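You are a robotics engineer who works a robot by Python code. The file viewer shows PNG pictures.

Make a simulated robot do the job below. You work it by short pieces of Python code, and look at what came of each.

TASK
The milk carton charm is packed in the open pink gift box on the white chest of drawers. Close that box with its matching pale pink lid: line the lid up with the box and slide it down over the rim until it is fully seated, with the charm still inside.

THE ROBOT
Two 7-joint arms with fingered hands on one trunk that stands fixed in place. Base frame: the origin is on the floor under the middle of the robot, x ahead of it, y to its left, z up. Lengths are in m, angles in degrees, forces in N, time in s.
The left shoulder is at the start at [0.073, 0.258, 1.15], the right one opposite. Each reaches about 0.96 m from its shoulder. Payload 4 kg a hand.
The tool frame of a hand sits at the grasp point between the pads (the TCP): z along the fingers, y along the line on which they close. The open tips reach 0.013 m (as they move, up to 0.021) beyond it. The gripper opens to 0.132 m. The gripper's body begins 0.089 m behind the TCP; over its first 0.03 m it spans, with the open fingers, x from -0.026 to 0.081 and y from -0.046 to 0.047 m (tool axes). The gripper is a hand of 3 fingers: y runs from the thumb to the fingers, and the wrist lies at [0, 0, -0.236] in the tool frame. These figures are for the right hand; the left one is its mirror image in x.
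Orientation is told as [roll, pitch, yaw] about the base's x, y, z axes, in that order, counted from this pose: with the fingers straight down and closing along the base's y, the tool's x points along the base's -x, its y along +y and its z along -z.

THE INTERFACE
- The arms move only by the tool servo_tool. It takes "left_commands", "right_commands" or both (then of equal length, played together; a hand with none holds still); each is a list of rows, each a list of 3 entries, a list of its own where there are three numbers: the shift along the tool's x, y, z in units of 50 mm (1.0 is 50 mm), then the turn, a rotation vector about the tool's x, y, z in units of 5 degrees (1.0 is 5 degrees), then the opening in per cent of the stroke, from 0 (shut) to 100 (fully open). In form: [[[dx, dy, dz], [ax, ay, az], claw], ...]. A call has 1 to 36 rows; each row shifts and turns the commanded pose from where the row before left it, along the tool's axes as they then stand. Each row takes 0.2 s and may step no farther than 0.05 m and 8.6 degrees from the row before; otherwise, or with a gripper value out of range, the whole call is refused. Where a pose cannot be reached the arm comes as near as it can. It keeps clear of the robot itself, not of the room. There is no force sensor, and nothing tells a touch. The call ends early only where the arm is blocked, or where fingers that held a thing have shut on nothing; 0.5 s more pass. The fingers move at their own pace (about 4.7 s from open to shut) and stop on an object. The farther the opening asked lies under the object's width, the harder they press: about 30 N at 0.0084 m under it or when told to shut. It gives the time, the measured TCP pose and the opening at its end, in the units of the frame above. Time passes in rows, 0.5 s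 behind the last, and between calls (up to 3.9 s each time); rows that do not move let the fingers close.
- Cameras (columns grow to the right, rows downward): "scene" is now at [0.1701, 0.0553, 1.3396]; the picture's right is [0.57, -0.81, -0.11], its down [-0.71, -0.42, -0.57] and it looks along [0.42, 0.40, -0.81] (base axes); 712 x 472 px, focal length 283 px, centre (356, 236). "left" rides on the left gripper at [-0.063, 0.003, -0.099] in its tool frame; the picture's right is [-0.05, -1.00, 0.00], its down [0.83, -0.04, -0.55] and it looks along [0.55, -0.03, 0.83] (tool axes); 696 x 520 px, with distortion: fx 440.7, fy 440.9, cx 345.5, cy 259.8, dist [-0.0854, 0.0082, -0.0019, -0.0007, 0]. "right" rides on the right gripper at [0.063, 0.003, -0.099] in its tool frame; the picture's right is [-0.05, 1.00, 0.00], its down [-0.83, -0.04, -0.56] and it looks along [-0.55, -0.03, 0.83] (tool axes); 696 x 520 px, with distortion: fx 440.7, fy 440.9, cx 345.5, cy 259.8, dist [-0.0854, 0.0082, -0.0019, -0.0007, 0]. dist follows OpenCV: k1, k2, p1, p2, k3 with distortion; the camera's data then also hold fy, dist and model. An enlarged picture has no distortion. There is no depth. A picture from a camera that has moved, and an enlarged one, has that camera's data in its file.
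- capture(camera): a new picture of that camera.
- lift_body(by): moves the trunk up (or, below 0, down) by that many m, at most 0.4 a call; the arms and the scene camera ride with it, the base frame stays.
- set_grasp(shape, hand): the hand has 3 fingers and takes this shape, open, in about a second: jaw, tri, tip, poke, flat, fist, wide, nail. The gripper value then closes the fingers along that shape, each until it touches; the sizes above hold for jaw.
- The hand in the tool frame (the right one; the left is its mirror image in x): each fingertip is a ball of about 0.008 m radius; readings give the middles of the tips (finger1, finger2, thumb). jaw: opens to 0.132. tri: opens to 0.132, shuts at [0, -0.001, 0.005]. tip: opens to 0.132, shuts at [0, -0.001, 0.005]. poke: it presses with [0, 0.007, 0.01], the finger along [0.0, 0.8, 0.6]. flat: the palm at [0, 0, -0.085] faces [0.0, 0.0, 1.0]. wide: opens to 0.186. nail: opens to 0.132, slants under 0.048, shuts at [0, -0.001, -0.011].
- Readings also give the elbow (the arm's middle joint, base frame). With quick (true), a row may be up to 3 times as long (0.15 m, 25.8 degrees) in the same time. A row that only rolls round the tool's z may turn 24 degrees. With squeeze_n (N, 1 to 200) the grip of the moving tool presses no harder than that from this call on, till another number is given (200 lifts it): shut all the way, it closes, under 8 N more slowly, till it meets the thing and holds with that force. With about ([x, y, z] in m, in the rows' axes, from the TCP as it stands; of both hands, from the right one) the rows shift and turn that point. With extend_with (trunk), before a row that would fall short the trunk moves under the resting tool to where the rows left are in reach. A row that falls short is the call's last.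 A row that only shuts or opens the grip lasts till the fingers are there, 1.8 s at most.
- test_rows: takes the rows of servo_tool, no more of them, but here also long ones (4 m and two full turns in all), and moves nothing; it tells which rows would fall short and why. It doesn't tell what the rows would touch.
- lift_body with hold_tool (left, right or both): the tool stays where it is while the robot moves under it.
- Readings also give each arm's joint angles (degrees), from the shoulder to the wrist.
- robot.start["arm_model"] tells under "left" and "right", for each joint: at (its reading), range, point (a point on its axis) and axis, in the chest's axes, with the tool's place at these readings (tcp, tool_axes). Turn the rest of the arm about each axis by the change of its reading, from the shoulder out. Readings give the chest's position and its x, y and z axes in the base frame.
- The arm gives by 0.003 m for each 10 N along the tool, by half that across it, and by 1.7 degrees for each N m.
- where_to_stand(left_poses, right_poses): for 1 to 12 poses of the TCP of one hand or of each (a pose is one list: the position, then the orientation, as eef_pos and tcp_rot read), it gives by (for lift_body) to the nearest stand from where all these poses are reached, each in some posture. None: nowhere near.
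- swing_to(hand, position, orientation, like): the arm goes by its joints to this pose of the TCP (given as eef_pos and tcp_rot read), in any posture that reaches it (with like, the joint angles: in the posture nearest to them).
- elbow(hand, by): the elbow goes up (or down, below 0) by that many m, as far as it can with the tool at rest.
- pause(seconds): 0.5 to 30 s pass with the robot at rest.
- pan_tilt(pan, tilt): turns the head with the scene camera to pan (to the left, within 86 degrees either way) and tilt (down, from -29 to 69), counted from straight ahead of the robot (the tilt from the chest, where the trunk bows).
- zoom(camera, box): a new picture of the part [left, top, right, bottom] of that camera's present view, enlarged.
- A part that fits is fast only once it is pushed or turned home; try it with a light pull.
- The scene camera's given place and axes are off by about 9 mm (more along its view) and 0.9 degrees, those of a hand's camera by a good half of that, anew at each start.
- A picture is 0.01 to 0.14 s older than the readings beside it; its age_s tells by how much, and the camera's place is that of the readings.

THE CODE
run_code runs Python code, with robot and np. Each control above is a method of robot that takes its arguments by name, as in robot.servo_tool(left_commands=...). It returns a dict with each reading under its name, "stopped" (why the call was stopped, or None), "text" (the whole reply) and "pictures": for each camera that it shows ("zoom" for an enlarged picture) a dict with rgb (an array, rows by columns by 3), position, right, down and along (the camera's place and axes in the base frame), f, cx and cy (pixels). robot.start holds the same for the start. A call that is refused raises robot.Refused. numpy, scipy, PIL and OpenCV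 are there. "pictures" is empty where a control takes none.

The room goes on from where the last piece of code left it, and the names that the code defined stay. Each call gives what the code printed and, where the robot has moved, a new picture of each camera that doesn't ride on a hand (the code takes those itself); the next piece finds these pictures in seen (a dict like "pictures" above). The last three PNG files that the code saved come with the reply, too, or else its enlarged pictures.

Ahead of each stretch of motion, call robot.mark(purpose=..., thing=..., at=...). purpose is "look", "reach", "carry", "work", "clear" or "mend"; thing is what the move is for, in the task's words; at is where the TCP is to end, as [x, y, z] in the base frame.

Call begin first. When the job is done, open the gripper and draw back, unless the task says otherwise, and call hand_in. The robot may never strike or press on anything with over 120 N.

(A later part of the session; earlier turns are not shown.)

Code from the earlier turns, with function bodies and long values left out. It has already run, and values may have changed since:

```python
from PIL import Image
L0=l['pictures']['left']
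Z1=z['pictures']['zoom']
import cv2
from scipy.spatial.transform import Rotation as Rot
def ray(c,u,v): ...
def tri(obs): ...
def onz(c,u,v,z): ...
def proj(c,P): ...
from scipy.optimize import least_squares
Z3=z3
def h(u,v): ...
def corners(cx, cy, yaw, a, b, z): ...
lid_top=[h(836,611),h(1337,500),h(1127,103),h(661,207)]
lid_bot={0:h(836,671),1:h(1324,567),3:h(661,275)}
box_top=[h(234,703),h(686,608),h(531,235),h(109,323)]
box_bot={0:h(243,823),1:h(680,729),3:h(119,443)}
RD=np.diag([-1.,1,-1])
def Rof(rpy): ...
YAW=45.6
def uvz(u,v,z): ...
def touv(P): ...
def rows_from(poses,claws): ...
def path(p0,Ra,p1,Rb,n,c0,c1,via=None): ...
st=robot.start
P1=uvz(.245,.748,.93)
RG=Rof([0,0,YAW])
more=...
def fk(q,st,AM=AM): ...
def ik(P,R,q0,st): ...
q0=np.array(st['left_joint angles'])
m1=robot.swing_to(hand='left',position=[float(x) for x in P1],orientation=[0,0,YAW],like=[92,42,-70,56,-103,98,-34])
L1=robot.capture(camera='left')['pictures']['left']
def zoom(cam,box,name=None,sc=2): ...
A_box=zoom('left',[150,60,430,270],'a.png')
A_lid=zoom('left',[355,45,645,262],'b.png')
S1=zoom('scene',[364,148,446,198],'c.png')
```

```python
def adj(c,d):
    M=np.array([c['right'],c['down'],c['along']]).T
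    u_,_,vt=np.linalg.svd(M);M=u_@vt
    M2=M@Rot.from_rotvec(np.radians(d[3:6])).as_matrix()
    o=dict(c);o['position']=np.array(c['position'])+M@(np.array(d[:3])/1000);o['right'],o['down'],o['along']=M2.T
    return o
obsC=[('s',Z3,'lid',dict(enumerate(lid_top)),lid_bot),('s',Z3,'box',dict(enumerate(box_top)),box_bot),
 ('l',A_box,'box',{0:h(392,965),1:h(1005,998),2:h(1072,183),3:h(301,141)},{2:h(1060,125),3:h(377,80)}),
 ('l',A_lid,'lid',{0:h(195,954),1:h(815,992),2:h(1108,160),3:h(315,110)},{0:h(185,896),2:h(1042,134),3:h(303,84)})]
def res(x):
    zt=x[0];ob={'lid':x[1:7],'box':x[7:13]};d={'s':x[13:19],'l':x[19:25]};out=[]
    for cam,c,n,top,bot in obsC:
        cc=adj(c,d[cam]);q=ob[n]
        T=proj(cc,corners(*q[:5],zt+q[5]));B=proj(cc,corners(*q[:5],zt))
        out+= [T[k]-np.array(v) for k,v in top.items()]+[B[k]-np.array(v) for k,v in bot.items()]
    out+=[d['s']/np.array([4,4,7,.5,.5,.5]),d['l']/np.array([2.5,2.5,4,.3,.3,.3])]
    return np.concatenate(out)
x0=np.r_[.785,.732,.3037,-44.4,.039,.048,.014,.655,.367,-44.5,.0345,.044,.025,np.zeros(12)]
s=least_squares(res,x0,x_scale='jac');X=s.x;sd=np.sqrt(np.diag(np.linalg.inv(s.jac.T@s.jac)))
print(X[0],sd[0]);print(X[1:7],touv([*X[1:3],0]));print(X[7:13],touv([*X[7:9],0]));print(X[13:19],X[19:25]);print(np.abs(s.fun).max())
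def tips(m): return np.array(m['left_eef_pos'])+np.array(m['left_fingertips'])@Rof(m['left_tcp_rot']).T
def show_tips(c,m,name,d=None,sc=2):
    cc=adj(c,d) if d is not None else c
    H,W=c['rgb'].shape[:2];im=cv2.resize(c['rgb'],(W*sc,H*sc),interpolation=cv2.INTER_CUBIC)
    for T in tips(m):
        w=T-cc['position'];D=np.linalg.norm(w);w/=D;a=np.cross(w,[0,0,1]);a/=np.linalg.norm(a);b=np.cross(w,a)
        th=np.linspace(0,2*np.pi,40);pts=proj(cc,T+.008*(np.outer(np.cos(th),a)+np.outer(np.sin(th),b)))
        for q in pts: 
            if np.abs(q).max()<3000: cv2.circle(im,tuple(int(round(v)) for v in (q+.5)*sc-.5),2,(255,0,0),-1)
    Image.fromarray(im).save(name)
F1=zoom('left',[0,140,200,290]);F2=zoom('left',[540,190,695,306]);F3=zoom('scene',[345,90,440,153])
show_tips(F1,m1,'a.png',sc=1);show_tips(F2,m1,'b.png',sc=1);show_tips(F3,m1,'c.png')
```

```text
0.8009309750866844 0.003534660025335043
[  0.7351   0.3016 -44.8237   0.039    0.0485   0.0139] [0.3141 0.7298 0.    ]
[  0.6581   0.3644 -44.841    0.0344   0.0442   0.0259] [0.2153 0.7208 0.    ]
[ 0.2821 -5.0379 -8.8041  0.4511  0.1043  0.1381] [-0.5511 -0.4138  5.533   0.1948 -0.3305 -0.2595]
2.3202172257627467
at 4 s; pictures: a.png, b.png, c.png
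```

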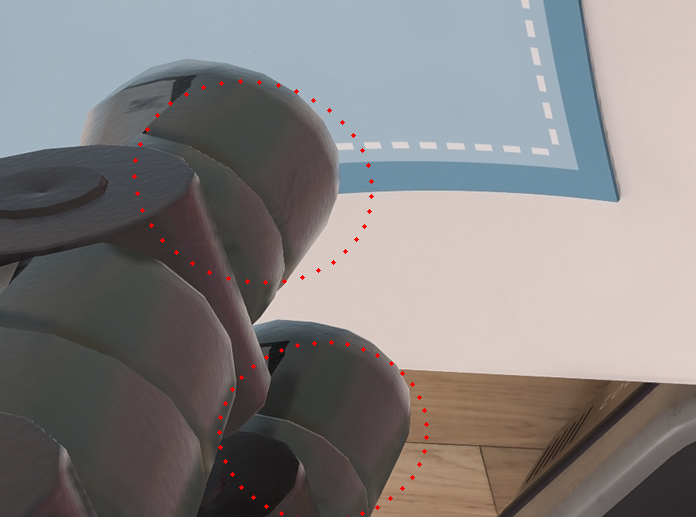

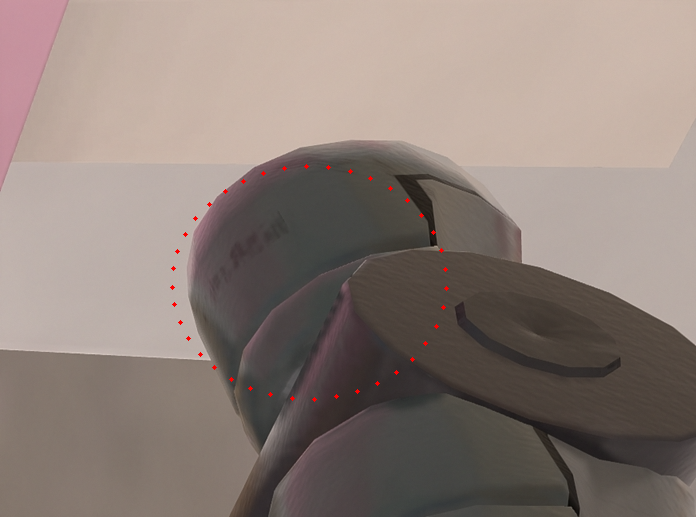

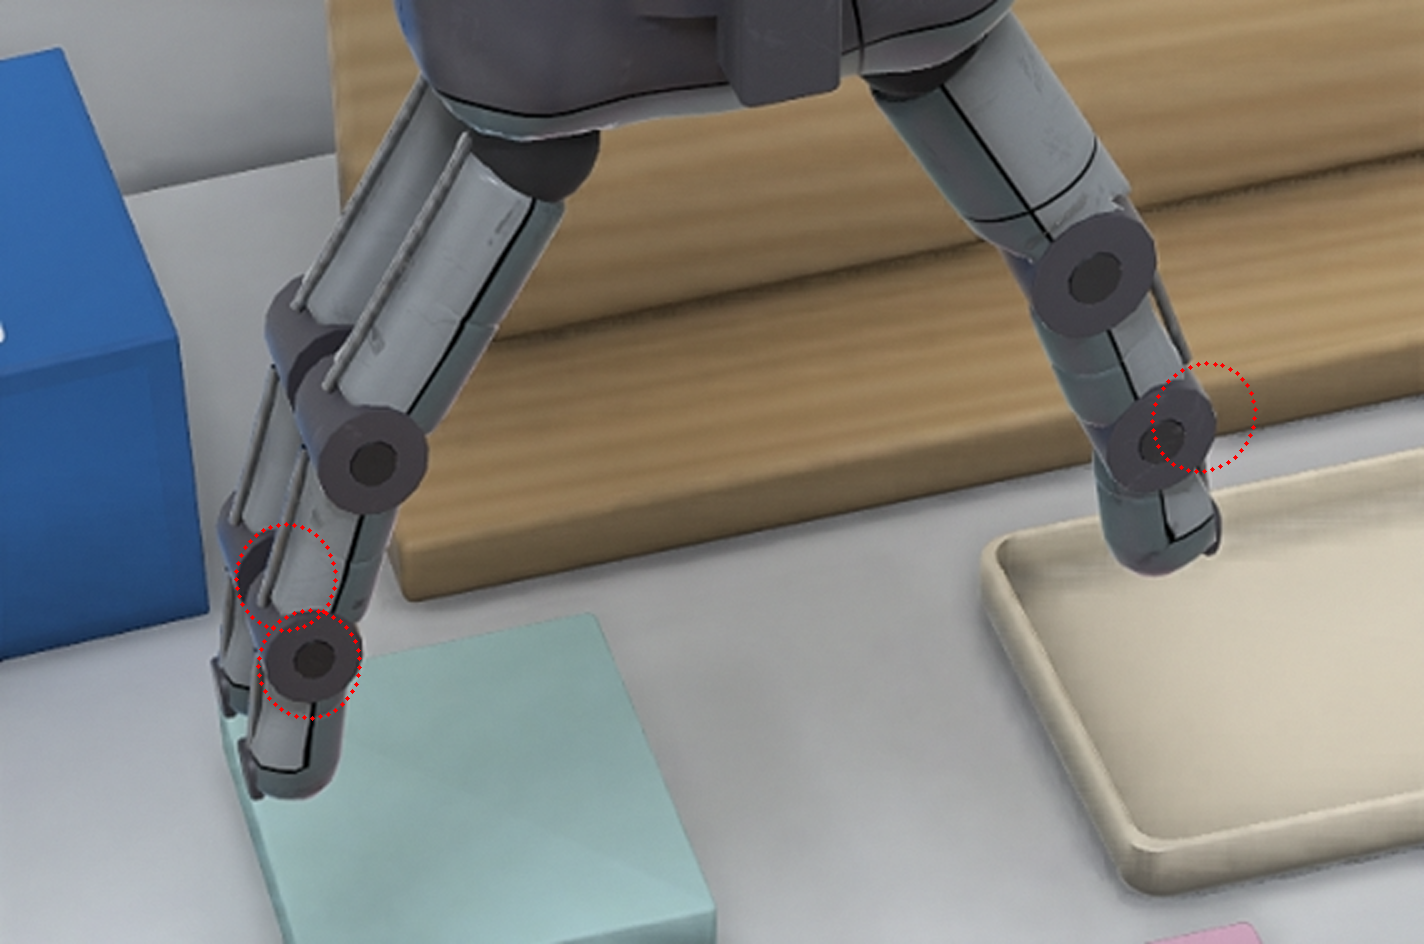

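```python
T1=tips(m1)
obsP=[('s',F3,T1[1],h(292,750),4),('s',F3,T1[2],h(1157,518),4),('l',F1,T1[0],(215,165),15),('l',F1,T1[1],(302,410),15),('l',F2,T1[2],(340,265),18)]
def res2(x):
    d={'s':x[13:19],'l':x[19:25]}
    return np.concatenate([res(x)]+[(proj(adj(c,d[cam]),P)[0]-np.array(uv))/sg for cam,c,P,uv,sg in obsP])
s=least_squares(res2,X,x_scale='jac');X=s.x;sd=np.sqrt(np.diag(np.linalg.inv(s.jac.T@s.jac)))
print(X[0],sd[0]);print(X[1:7],touv([*X[1:3],0]),sd[1:7]);print(X[7:13],touv([*X[7:9],0]));print(X[13:19],X[19:25]);print(s.fun[-10:])
print('chest corner',tri([(adj(L0,X[19:25]),407,62),(adj(Z1,X[13:19]),61,427)]))
P2=uvz(.312,.735,.875)
rows=path(m1['left_eef_pos'],Rof(m1['left_tcp_rot']),P2,RG,8,100,68,via=[uvz(.30,.74,.915)])
more=rows_from([(P2,RG),(uvz(.314,.729,.82),RG),(uvz(.314,.729,.86),RG),(uvz(.215,.72,.86),RG),(uvz(.215,.72,.83),RG)],[68]*5)
print(robot.test_rows(left_commands=rows+more)['text'])
```

```text
0.8016497887924853 0.0013409560723374218
[  0.7355   0.2995 -44.8283   0.0392   0.0488   0.014 ] [0.316  0.7286 0.    ] [0.0008 0.0008 0.2157 0.0003 0.0003 0.0002]
[  0.6582   0.3625 -44.8494   0.0346   0.0444   0.026 ] [0.2166 0.7195 0.    ]
[  0.6918  -3.8295 -13.7855   0.4585   0.1519   0.1293] [ 0.8313  1.2848  4.4679  0.1816 -0.3244 -0.2507]
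[-0.6407  0.7878  0.3294 -0.4998  0.4934 -0.4563 -0.3619  0.5214  0.434
  0.4261]
chest corner (array([0.4399, 0.4946, 0.8002]), [5.649868744893317e-05, 5.649868744897348e-05])
every row is in reach
left fingertips at the last pose, as now bent (base frame): [[0.613, 0.423, 0.823], [0.596, 0.406, 0.823], [0.711, 0.31, 0.825]]
at 4 s; pictures: scene
```

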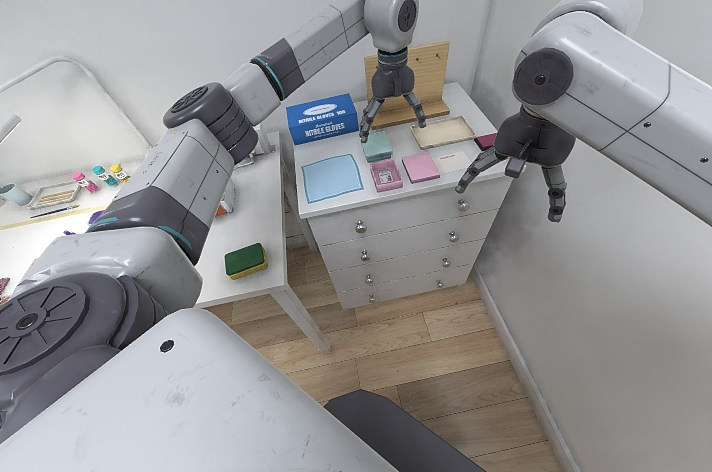

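```python
RG=Rof([0,0,45.2]);P2=uvz(.316,.730,.868)
robot.mark(purpose='reach',thing='pale pink lid',at=[float(x) for x in P2])
rows=path(m1['left_eef_pos'],Rof(m1['left_tcp_rot']),P2,RG,8,100,68,via=[uvz(.305,.735,.915)])
m2=robot.servo_tool(left_commands=rows)
def brief(m):
    print(m['stopped'],touv(m['left_eef_pos']),m['left_eef_pos'],m['left_tcp_rot'],m['left_grip_width'],m['left_fingertips'],m['left_joint angles'],m['chest position'])
brief(m2)
L2=robot.capture(camera='left')['pictures']['left']
Image.fromarray(L2['rgb']).resize((1392,1040),Image.LANCZOS).save('a.png')
S2=zoom('scene',[364,130,460,194]);show_tips(S2,m2,'b.png',X[13:19])
```

```text
None [0.3175 0.7284 0.8672] [0.7365, 0.2983, 0.8672] [-0.2, -0.1, 45.5] 0.0952 [[-0.0115, 0.0536, 0.0051], [0.0119, 0.0544, 0.0041], [-0.0003, -0.0566, 0.0051]] [89.9, 32.0, -71.4, 46.6, -105.6, 92.0, -31.9] [0.0402, 0.0007, 1.156]
at 6 s; pictures: scene, a.png, b.png
```

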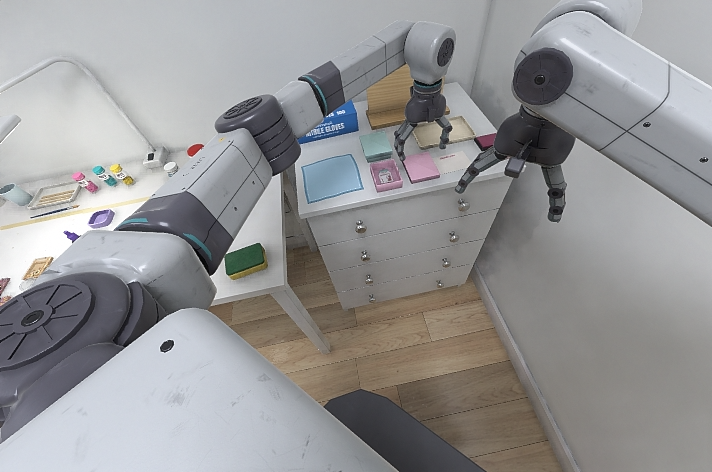

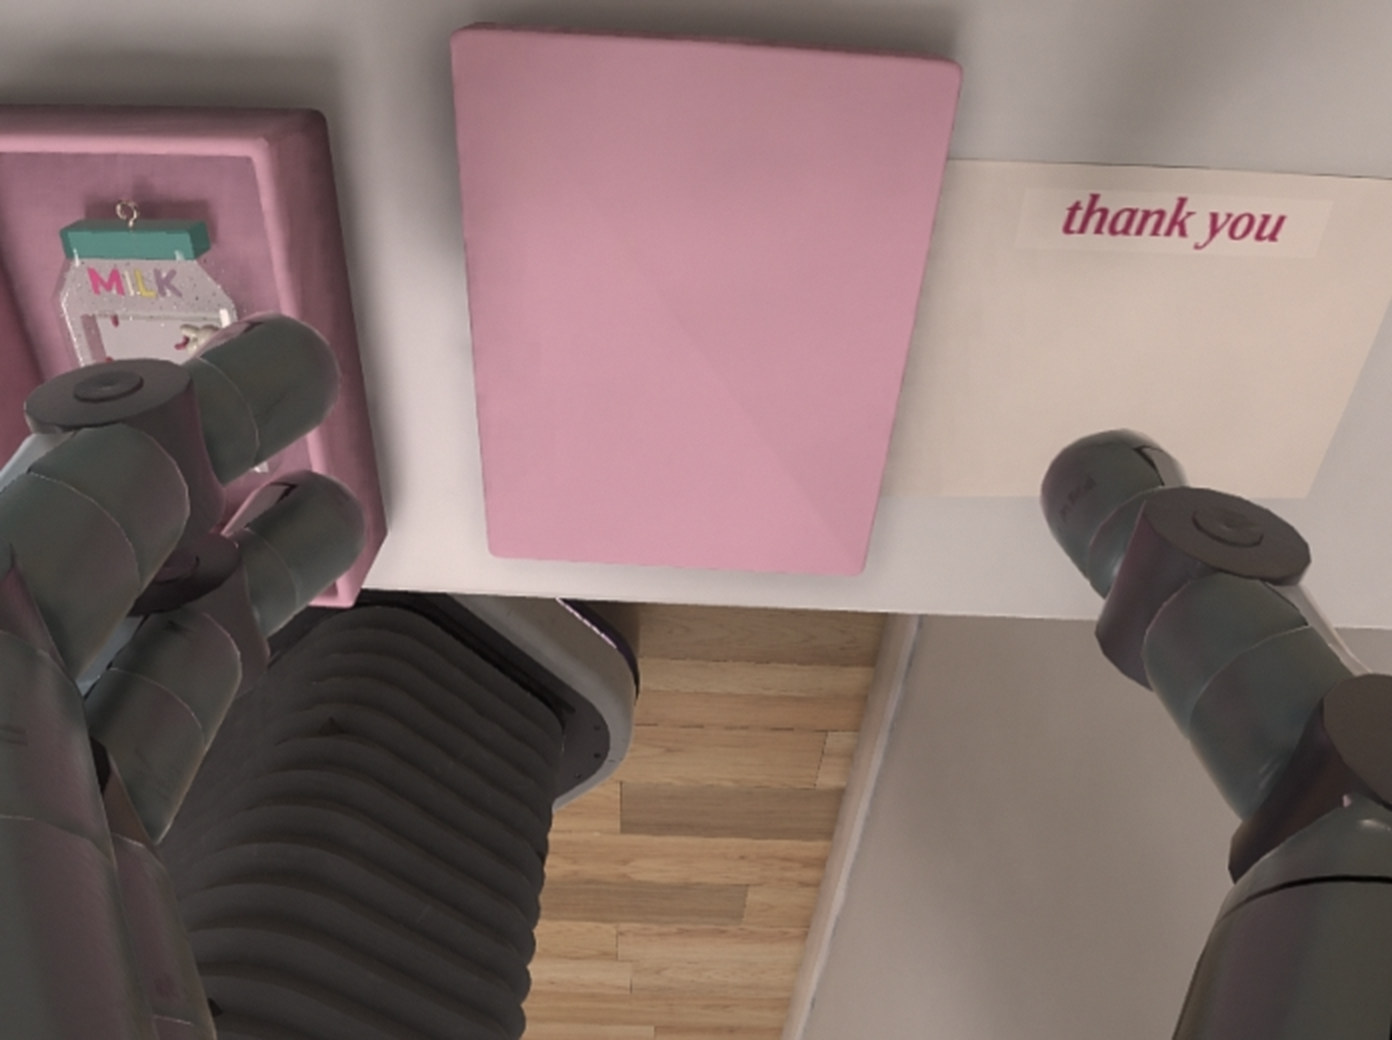

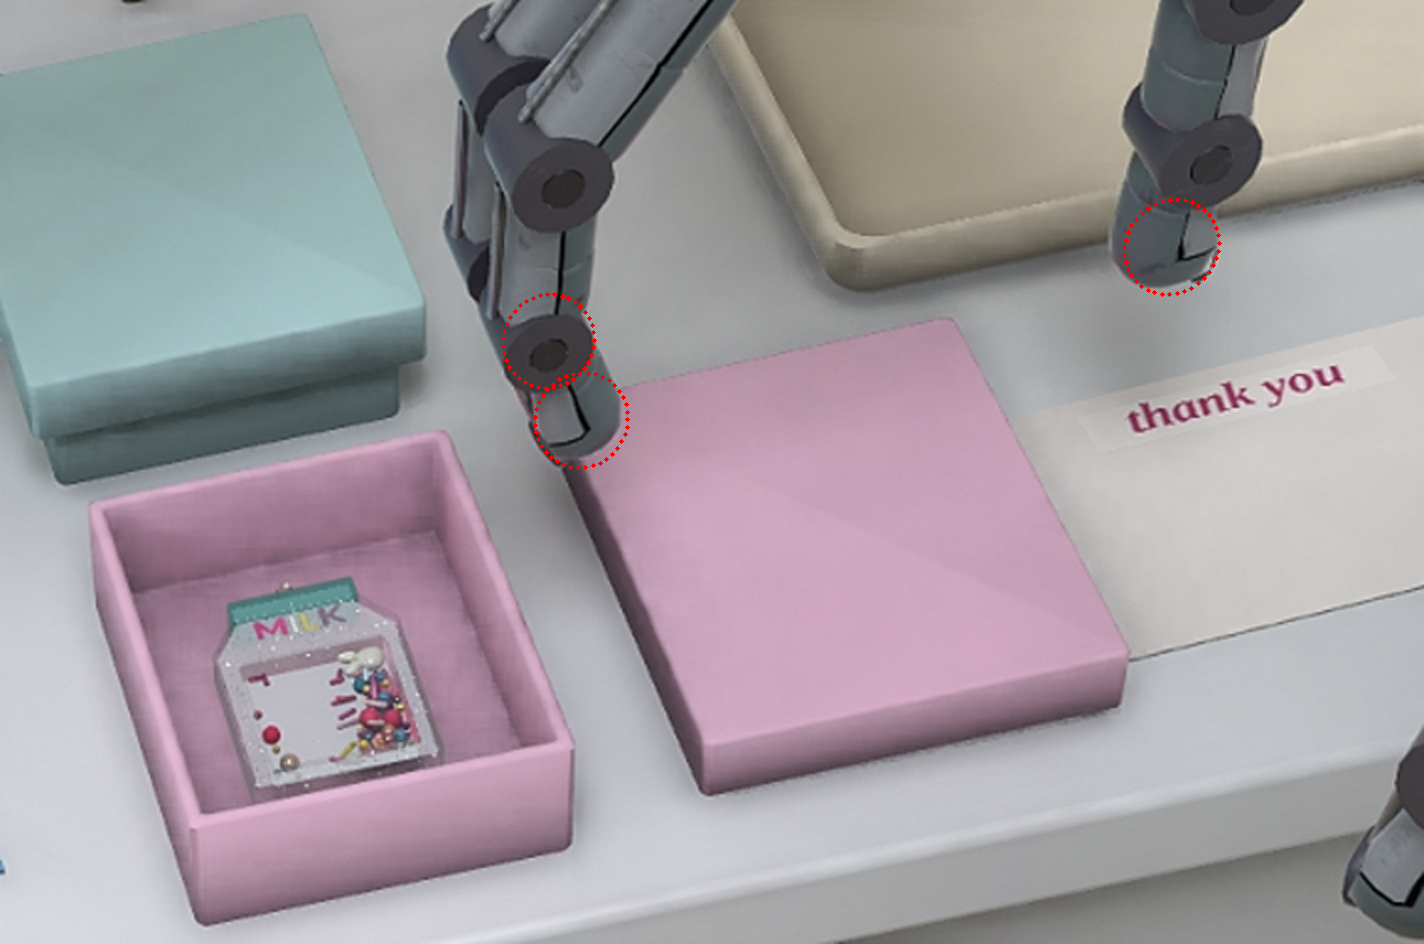

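```python
from scipy.ndimage import map_coordinates,gaussian_filter
B_lid=zoom('left',[150,0,560,307]);B_box=zoom('left',[0,30,380,315]);S2b=zoom('scene',[362,146,446,200])
def frame(q,z0,tilt=(0,0)):
    R=Rot.from_euler('xyz',[tilt[0],tilt[1],q[2]],degrees=True).as_matrix()
    return np.array([q[0],q[1],z0+q[5]/2]),R,np.array([q[3],q[4],q[5]/2])
EDG=[(k,s1,s2) for k in range(3) for s1 in(-1,1) for s2 in(-1,1)]
def edge3(fr,e,r):
    C,R,hs=fr;k,s1,s2=e;i,j=[a for a in range(3) if a!=k]
    p=np.zeros(3);p[i]=s1*(hs[i]-r);p[j]=s2*(hs[j]-r);n=np.zeros(3);n[i]=s1;n[j]=s2
    return C+R@p,R[:,k],hs[k],R@n
def sil(fr,o):
    C,R,hs=fr;l=R.T@(o-C);out=[]
    for e in EDG:
        k,s1,s2=e;i,j=[a for a in range(3) if a!=k]
        if (s1*l[i]>hs[i])!=(s2*l[j]>hs[j]): out.append(e)
    return out
def rays(c,uv):
    d=np.outer((uv[:,0]-c['cx'])/c['f'],c['right'])+np.outer((uv[:,1]-c['cy'])/c['f'],c['down'])+c['along']
    return d/np.linalg.norm(d,axis=1)[:,None]
def extract(cc,fr,r,win=12,n=30,edges=None,need_pink=True):
    im=gaussian_filter(cc['rgb'].astype(float),(.7,.7,0));H,W=im.shape[:2];out=[]
    for e in (edges or sil(fr,cc['position'])):
        P,d,L,nn=edge3(fr,e,r);m=np.cross(P-cc['position'],d);m/=np.linalg.norm(m);m*=np.sign(m@nn)
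        ts=np.linspace(-1,1,n if e[0]<2 else 6)*(L-.004);pts=[]
        for t in ts:
            a=proj(cc,P+d*t+m*r)[0];tt=proj(cc,P+d*(t+1e-4)+m*r)[0]-a;tt/=np.linalg.norm(tt);nv=np.array([-tt[1],tt[0]])
            nv*=np.sign(nv@(proj(cc,P+d*t+m*(r+1e-3))[0]-a))
            ss=np.arange(-win-6,win+6.01,.25);xy=a+np.outer(ss,nv)
            if not(3<a[0]<W-4 and 3<a[1]<H-4): continue
            pr=np.mean([np.stack([map_coordinates(im[...,ch],[(xy+tt*o)[:,1],(xy+tt*o)[:,0]],order=1,mode='nearest') for ch in range(3)],1) for o in(-2,-1,0,1,2)],0)
            pk=((pr[:,0]+pr[:,2])/2-pr[:,1])/(pr.mean(1)+5)
            g=np.linalg.norm(np.gradient(pr,axis=0),axis=1)
            ok=np.zeros(len(ss),bool)
            ok[24:-24]=((pk[8:-40]>.07)&(pk[40:-8]<.06)) if need_pink else True
            if not ok.any(): continue
            i=np.argmax(g*ok)
            if g[i]<g[i-1] or g[i]<g[i+1] or g[i]<1: continue
            w=g[i-4:i+5]**2;pts.append(a+nv*(ss[i-4:i+5]@w/w.sum()))
        if len(pts)>=4: out.append((e,np.array(pts)))
    return out
def eres(cc,fr,r,ex):
    out=[]
    for e,uv in ex:
        P,d,L,nn=edge3(fr,e,r);m=np.cross(rays(cc,uv),d);m/=np.linalg.norm(m,axis=1)[:,None];m*=np.sign(m@nn)[:,None]
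        out.append((m@(cc['position']-P)-r)*1000)
    return np.concatenate(out) if out else np.zeros(0)
def draw(cc,frs,exs,name,sc=2):
    H,W=cc['rgb'].shape[:2];im=cv2.resize(cc['rgb'],(W*sc,H*sc),interpolation=cv2.INTER_CUBIC)
    for fr,col in zip(frs,[(0,255,0),(0,200,255),(255,255,0)]):
        for e in EDG:
            P,d,L,nn=edge3(fr,e,0);ab=(proj(cc,P+np.outer(np.linspace(-L,L,8),d))+.5)*sc-.5
            cv2.polylines(im,[np.round(ab*16).astype(np.int32)],False,col,1,cv2.LINE_AA,4)
    for ex in exs:
        for e,uv in ex:
            for q in uv: cv2.circle(im,tuple(int(round(v)) for v in (q+.5)*sc-.5),2,(255,0,0),-1)
    Image.fromarray(im).save(name)
# views: cam, stop index, picture, object
views=[('s',0,Z3,'lid'),('s',0,Z3,'box'),('s',1,S1,'lid'),('s',1,S1,'box'),('s',2,S2b,'lid'),('s',2,S2b,'box'),('l',3,A_box,'box'),('l',3,A_lid,'lid'),('l',4,B_lid,'lid'),('l',4,B_box,'box')]
NS=5
def camd(x,cam,k): return x[13:19]*(cam=='s')+x[19:25]*(cam=='l')+x[26+6*k:32+6*k]
T2=tips(m2)
obsP=[('s',1,F3,T1[1],h(292,750),4),('s',1,F3,T1[2],h(1157,518),4),('l',3,F1,T1[0],(215,165),15),('l',3,F1,T1[1],(302,410),15),('l',3,F2,T1[2],(340,265),18),
('s',2,S2,T2[1],h(574,413),4),('s',2,S2,T2[2],h(1163,238),4),('l',4,L2,T2[0],h(272,376),5),('l',4,L2,T2[1],h(304,524),5),('l',4,L2,T2[2],h(1112,492),5)]
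def full(x):
    out=[]
    for (cam,k,c,n),ex in zip(views,EX):
        fr=frame(x[1:7] if n=='lid' else x[7:13],x[0])
        out.append(eres(adj(c,camd(x,cam,k)),fr,x[25],ex)/(.4 if cam=='s' else .25))
    e=np.concatenate(out);e=np.sign(e)*np.sqrt(np.log1p(e*e))
    o=[e]+[(proj(adj(c,camd(x,cam,k) if cam=='s' else x[19:25]),P)[0]-np.array(uv))/sg for cam,k,c,P,uv,sg in obsP]
    o+=[x[13:19]/np.array([4,4,8,.5,.5,.5]),x[19:25]/np.array([2.5,2.5,4,.3,.3,.3]),[(x[25]-.0012)/.0005],x[26:]/np.tile([.6,.6,.6,.12,.12,.12],NS)]
    return np.concatenate(o)
Y=np.r_[X,.0012,np.zeros(6*NS)]
for win in (14,6):
    EX=[extract(adj(c,camd(Y,cam,k)),frame(Y[1:7] if n=='lid' else Y[7:13],Y[0]),Y[25],win) for cam,k,c,n in views]
    s=least_squares(full,Y,x_scale='jac',max_nfev=40);Y=s.x
sd=np.sqrt(np.diag(np.linalg.inv(s.jac.T@s.jac)))
def rep(Y,sd):
    print(Y[0],sd[0],Y[25]);print(Y[1:7],touv([*Y[1:3],0]),sd[1:7]);print(Y[7:13],touv([*Y[7:9],0]));print(Y[13:19],Y[19:25]);print(Y[26:].reshape(-1,6))
rep(Y,sd);print(np.std(s.fun))
for i,nm in ((4,'a.png'),(6,'b.png'),(8,'c.png')):
    cam,k,c,n=views[i];draw(adj(c,camd(Y,cam,k)),[frame(Y[1:7],Y[0]),frame(Y[7:13],Y[0])],[EX[i]]+([EX[5]] if i==4 else []),nm)
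```

```text
0.8012425089197478 0.0008938403160769499 0.001762805062125483
[  0.7348   0.2983 -44.9904   0.0394   0.0493   0.0152] [0.3163 0.7273 0.    ] [0.0006 0.0006 0.1954 0.0002 0.0002 0.0002]
[  0.6571   0.3616 -44.9581   0.0348   0.045    0.0263] [0.2165 0.7181 0.    ]
[  0.586   -2.2131 -16.3469   0.4431   0.1902   0.06  ] [ 0.8776  1.0028  4.5805 -0.0401 -0.3928 -0.1918]
[[-0.105  -0.3862 -0.1813 -0.0189  0.0152 -0.0138]
 [ 0.0646 -0.1256 -0.0098 -0.0038 -0.0014  0.0039]
 [ 0.0536  0.4621  0.0992  0.0482 -0.0029  0.0134]
 [ 0.1053 -0.0493  0.5104 -0.065   0.0706 -0.015 ]
 [-0.2355  0.0044 -0.4012  0.0707 -0.1515 -0.0177]]
0.3763020100824161
at 6 s; pictures: a.png, b.png, c.png
```

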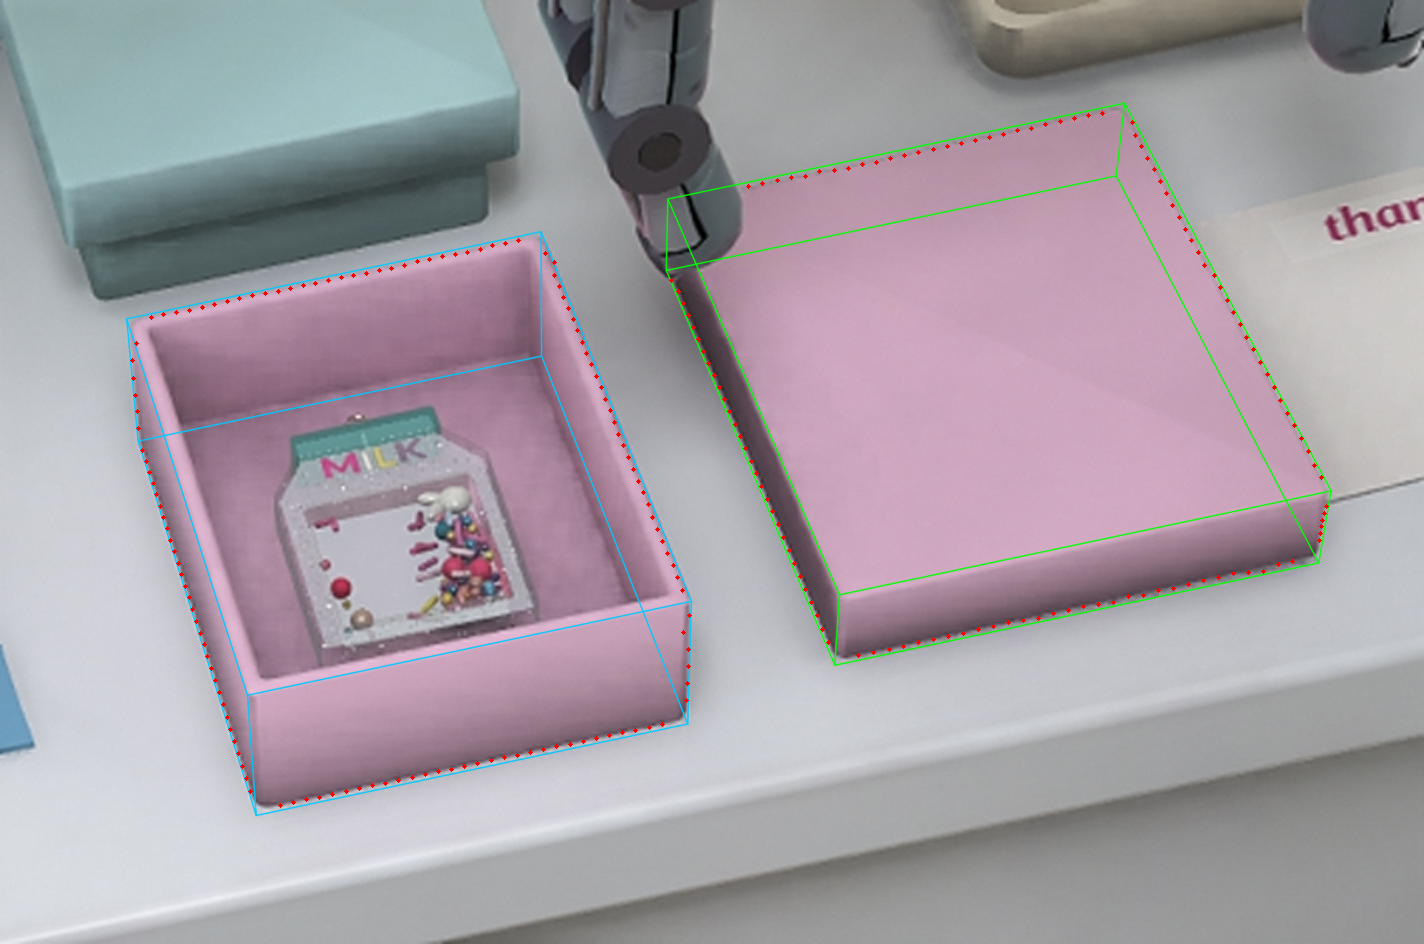

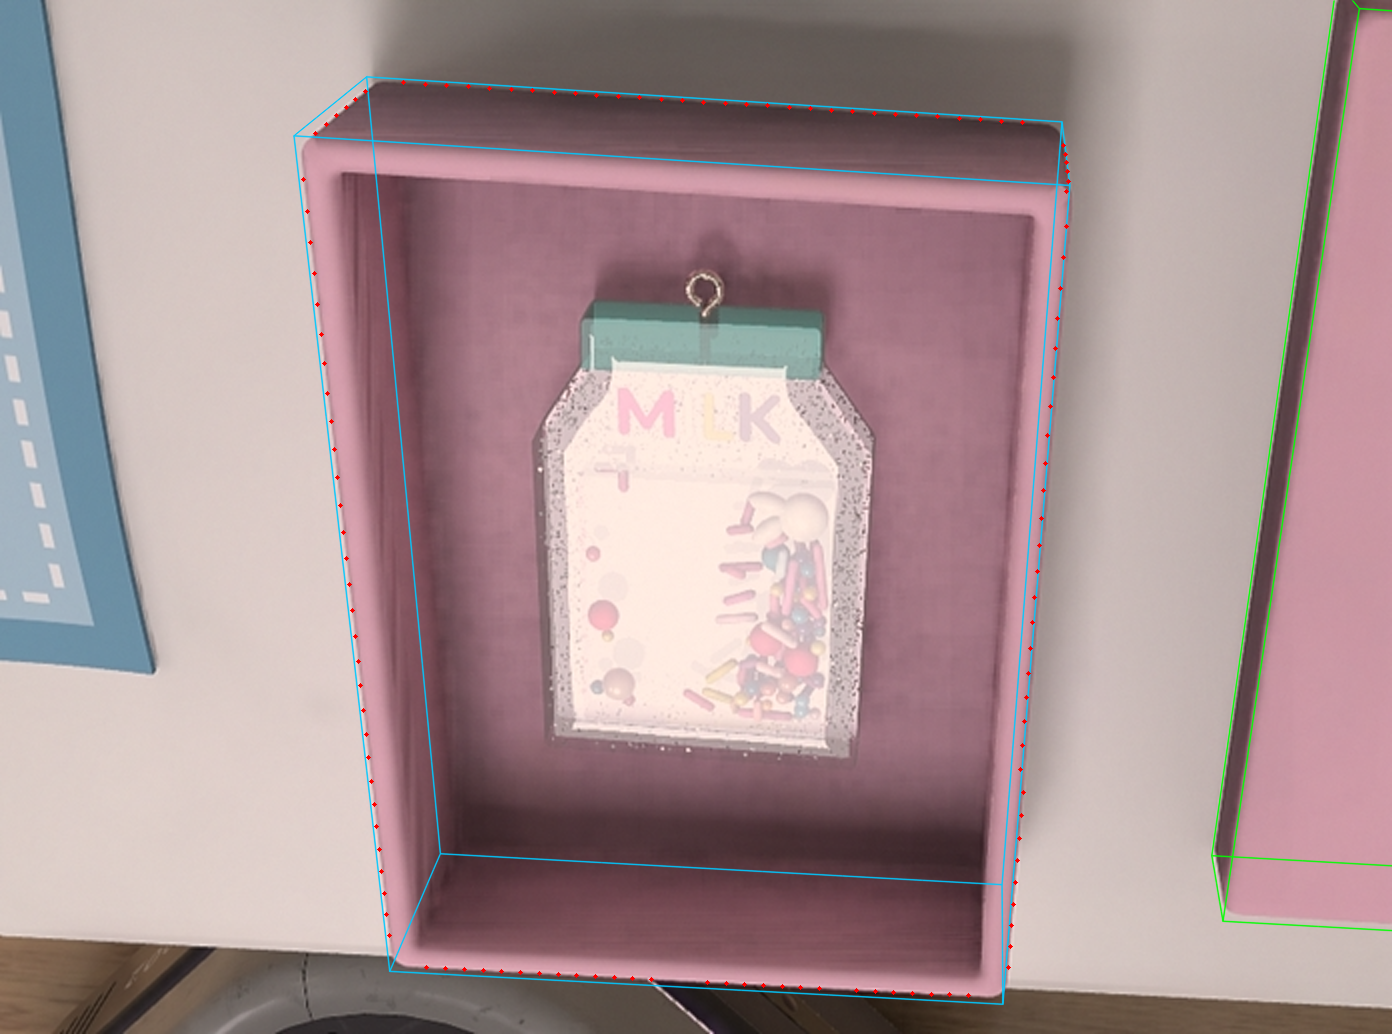

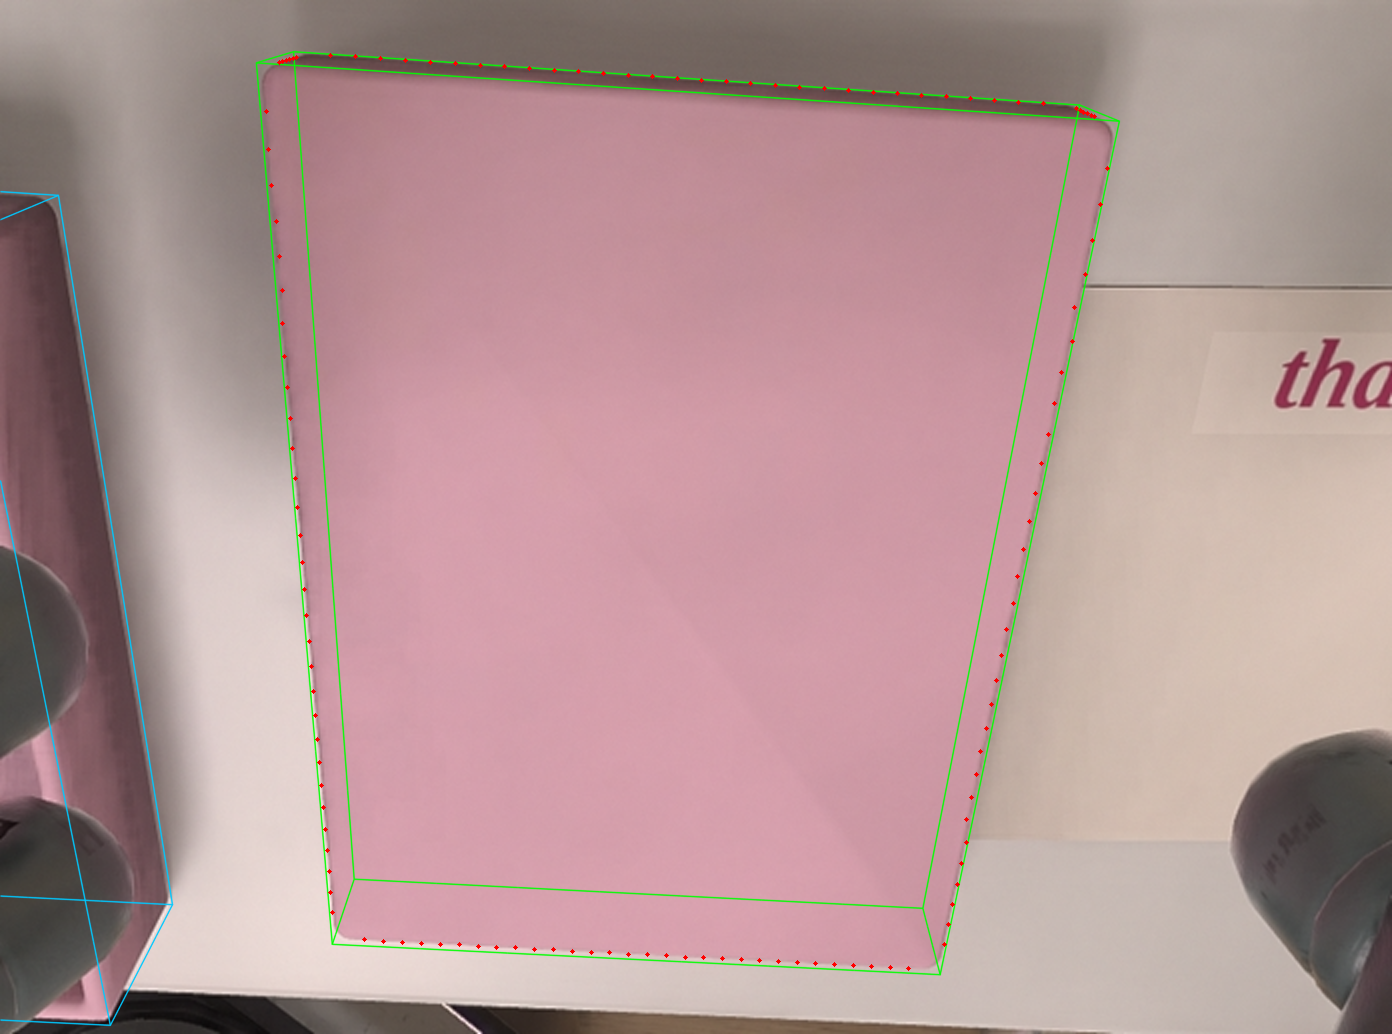

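```python
Rm=Rof(m2['left_tcp_rot']);Pm=np.array(m2['left_eef_pos'])
def tool_onx(c,uv,x):
    o,d=ray(c,*uv);o=Rm.T@(o-Pm);d=Rm.T@d;return o+d*(x-o[0])/d[0]
for x in (.02,.022):
    print(tool_onx(adj(S2,camd(Y,'s',2)),h(548,355),x),tool_onx(adj(L2,Y[19:25]),h(107,385),-x),tool_onx(adj(S2,camd(Y,'s',2)),h(563,188),x))
print(robot.test_rows(left_commands=[[[0,0,0],[0,0,0],68]])['text']);print(tips(m2))
c=robot.capture(camera='left');print(c.keys())
show_tips(c['pictures']['left'],m2,'a.png',Y[19:25])
```

```text
[ 0.02    0.0623 -0.0173] [-0.02    0.0609 -0.0167] [ 0.02    0.0602 -0.0505]
[ 0.022   0.0629 -0.019 ] [-0.022   0.058  -0.0207] [ 0.022   0.0609 -0.0521]
every row is in reach
left fingertips at the last pose, as now bent (base frame): [[0.706, 0.346, 0.862], [0.69, 0.329, 0.862], [0.776, 0.26, 0.862]]
[[0.7063 0.3441 0.8619]
 [0.6894 0.3279 0.8629]
 [0.7771 0.2588 0.8623]]
dict_keys(['stopped', 'text', 'taken', 'pictures'])
at 6 s; pictures: scene, a.png
```

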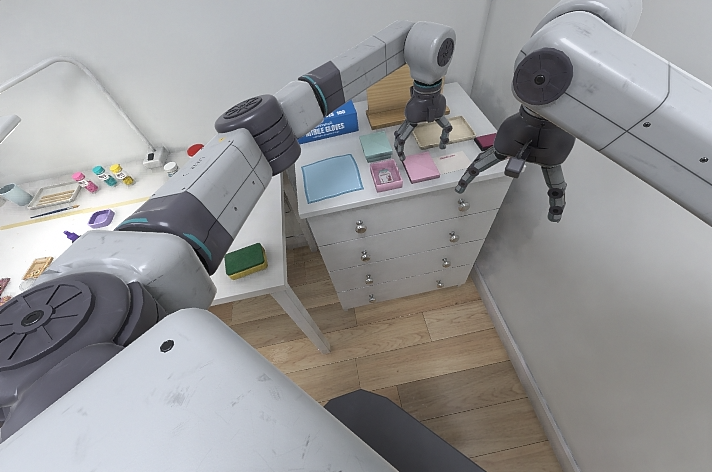

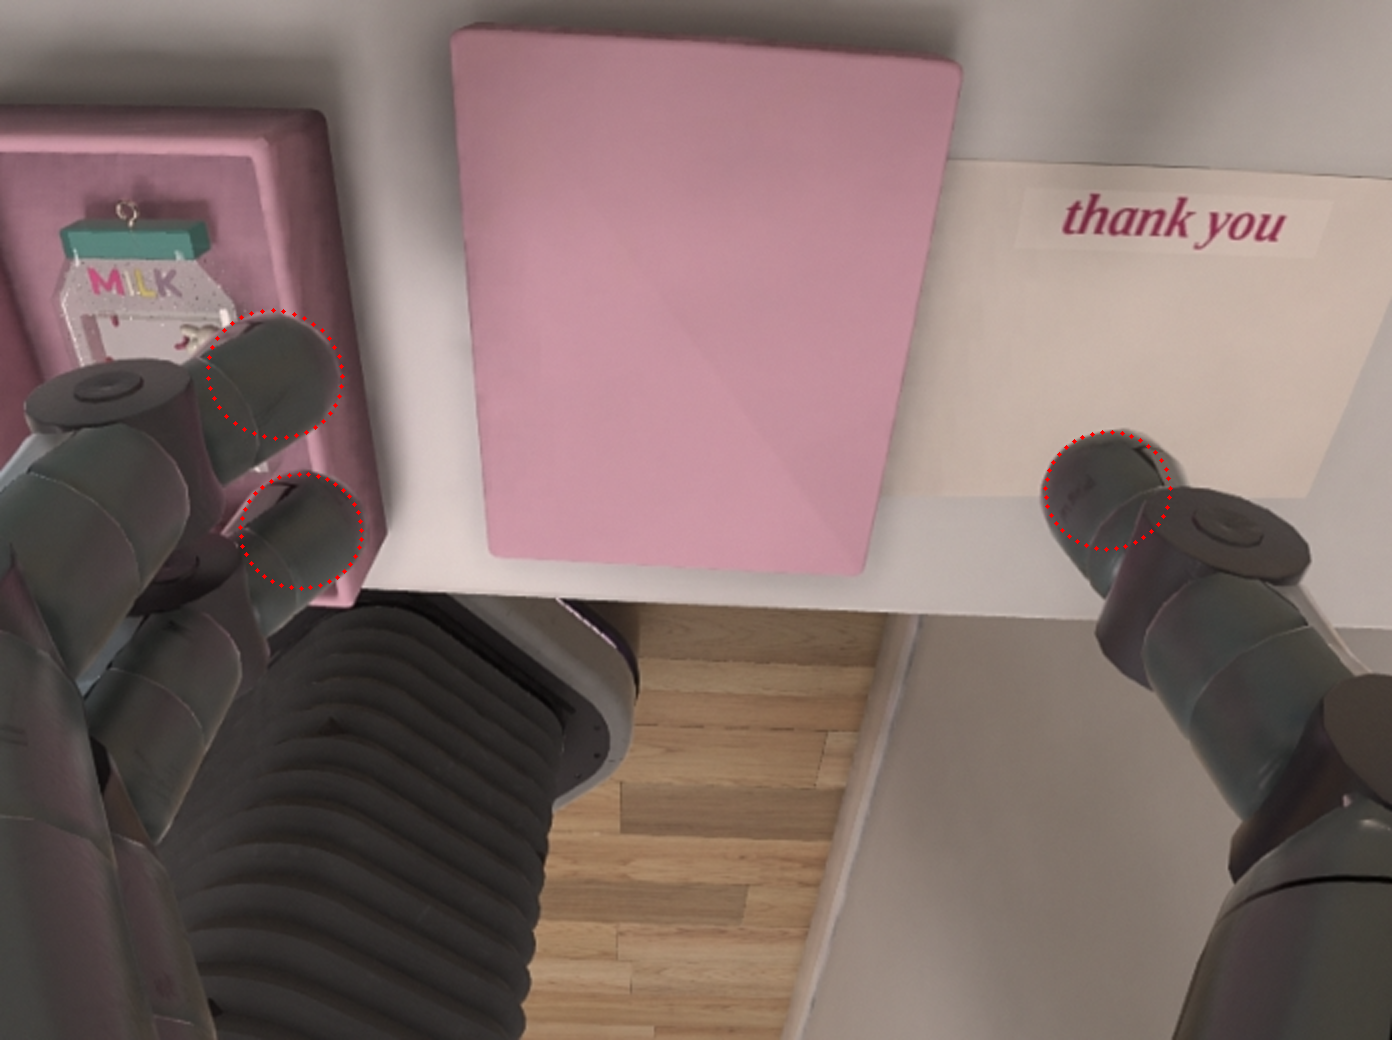

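```python
def apply(P,R,rows):
    for a,b,c in rows:
        P=P+R@np.array(a)*.05;R=R@Rot.from_rotvec(np.radians(np.array(b)*5)).as_matrix()
    return P,R
def rpy(R): return Rot.from_matrix(R@RD).as_euler('xyz',degrees=True)
PC,RC=apply(P1,Rof([0,0,YAW]),rows);CL=68;print(touv(PC),rpy(RC))
def go(P,R,n,c1=None,via=None,**kw):
    global PC,RC,CL
    c1=CL if c1 is None else c1
    rows=path(PC,RC,P,R,n,CL,c1,via)
    m=robot.servo_tool(left_commands=rows,**kw);PC,RC=apply(PC,RC,rows);CL=c1;brief(m);return m
RG=Rof([0,0,45.0]);P3=uvz(.3157,.7275,.834)
robot.mark(purpose='reach',thing='pale pink lid',at=[float(x) for x in P3])
m3=go(P3,RG,4,61.5)
L3=robot.capture(camera='left')['pictures']['left']
draw(adj(L3,Y[19:25]),[frame(Y[1:7],Y[0]),frame(Y[7:13],Y[0])],[],'a.png')
C_lid=zoom('left',[130,0,600,352])
S3=zoom('scene',[362,146,446,200]);show_tips(S3,m3,'b.png',Y[13:19])
print([touv(t) for t in tips(m3)])
```

```text
[0.3169 0.7289 0.8671] [-0.1995 -0.101  45.3004]
None [0.3158 0.7277 0.8328] [0.7348, 0.299, 0.8328] [-0.1, 0.0, 45.0] 0.0812 [[-0.0122, 0.0486, 0.0053], [0.0125, 0.0489, 0.0042], [-0.0006, -0.0483, 0.0041]] [87.3, 31.8, -71.8, 45.8, -105.8, 89.0, -32.8] [0.0401, 0.0008, 1.156]
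[array([0.2673, 0.7404, 0.8274]), array([0.2668, 0.7158, 0.8285]), array([0.3641, 0.7278, 0.8288])]
at 8 s; pictures: scene, a.png, b.png
```

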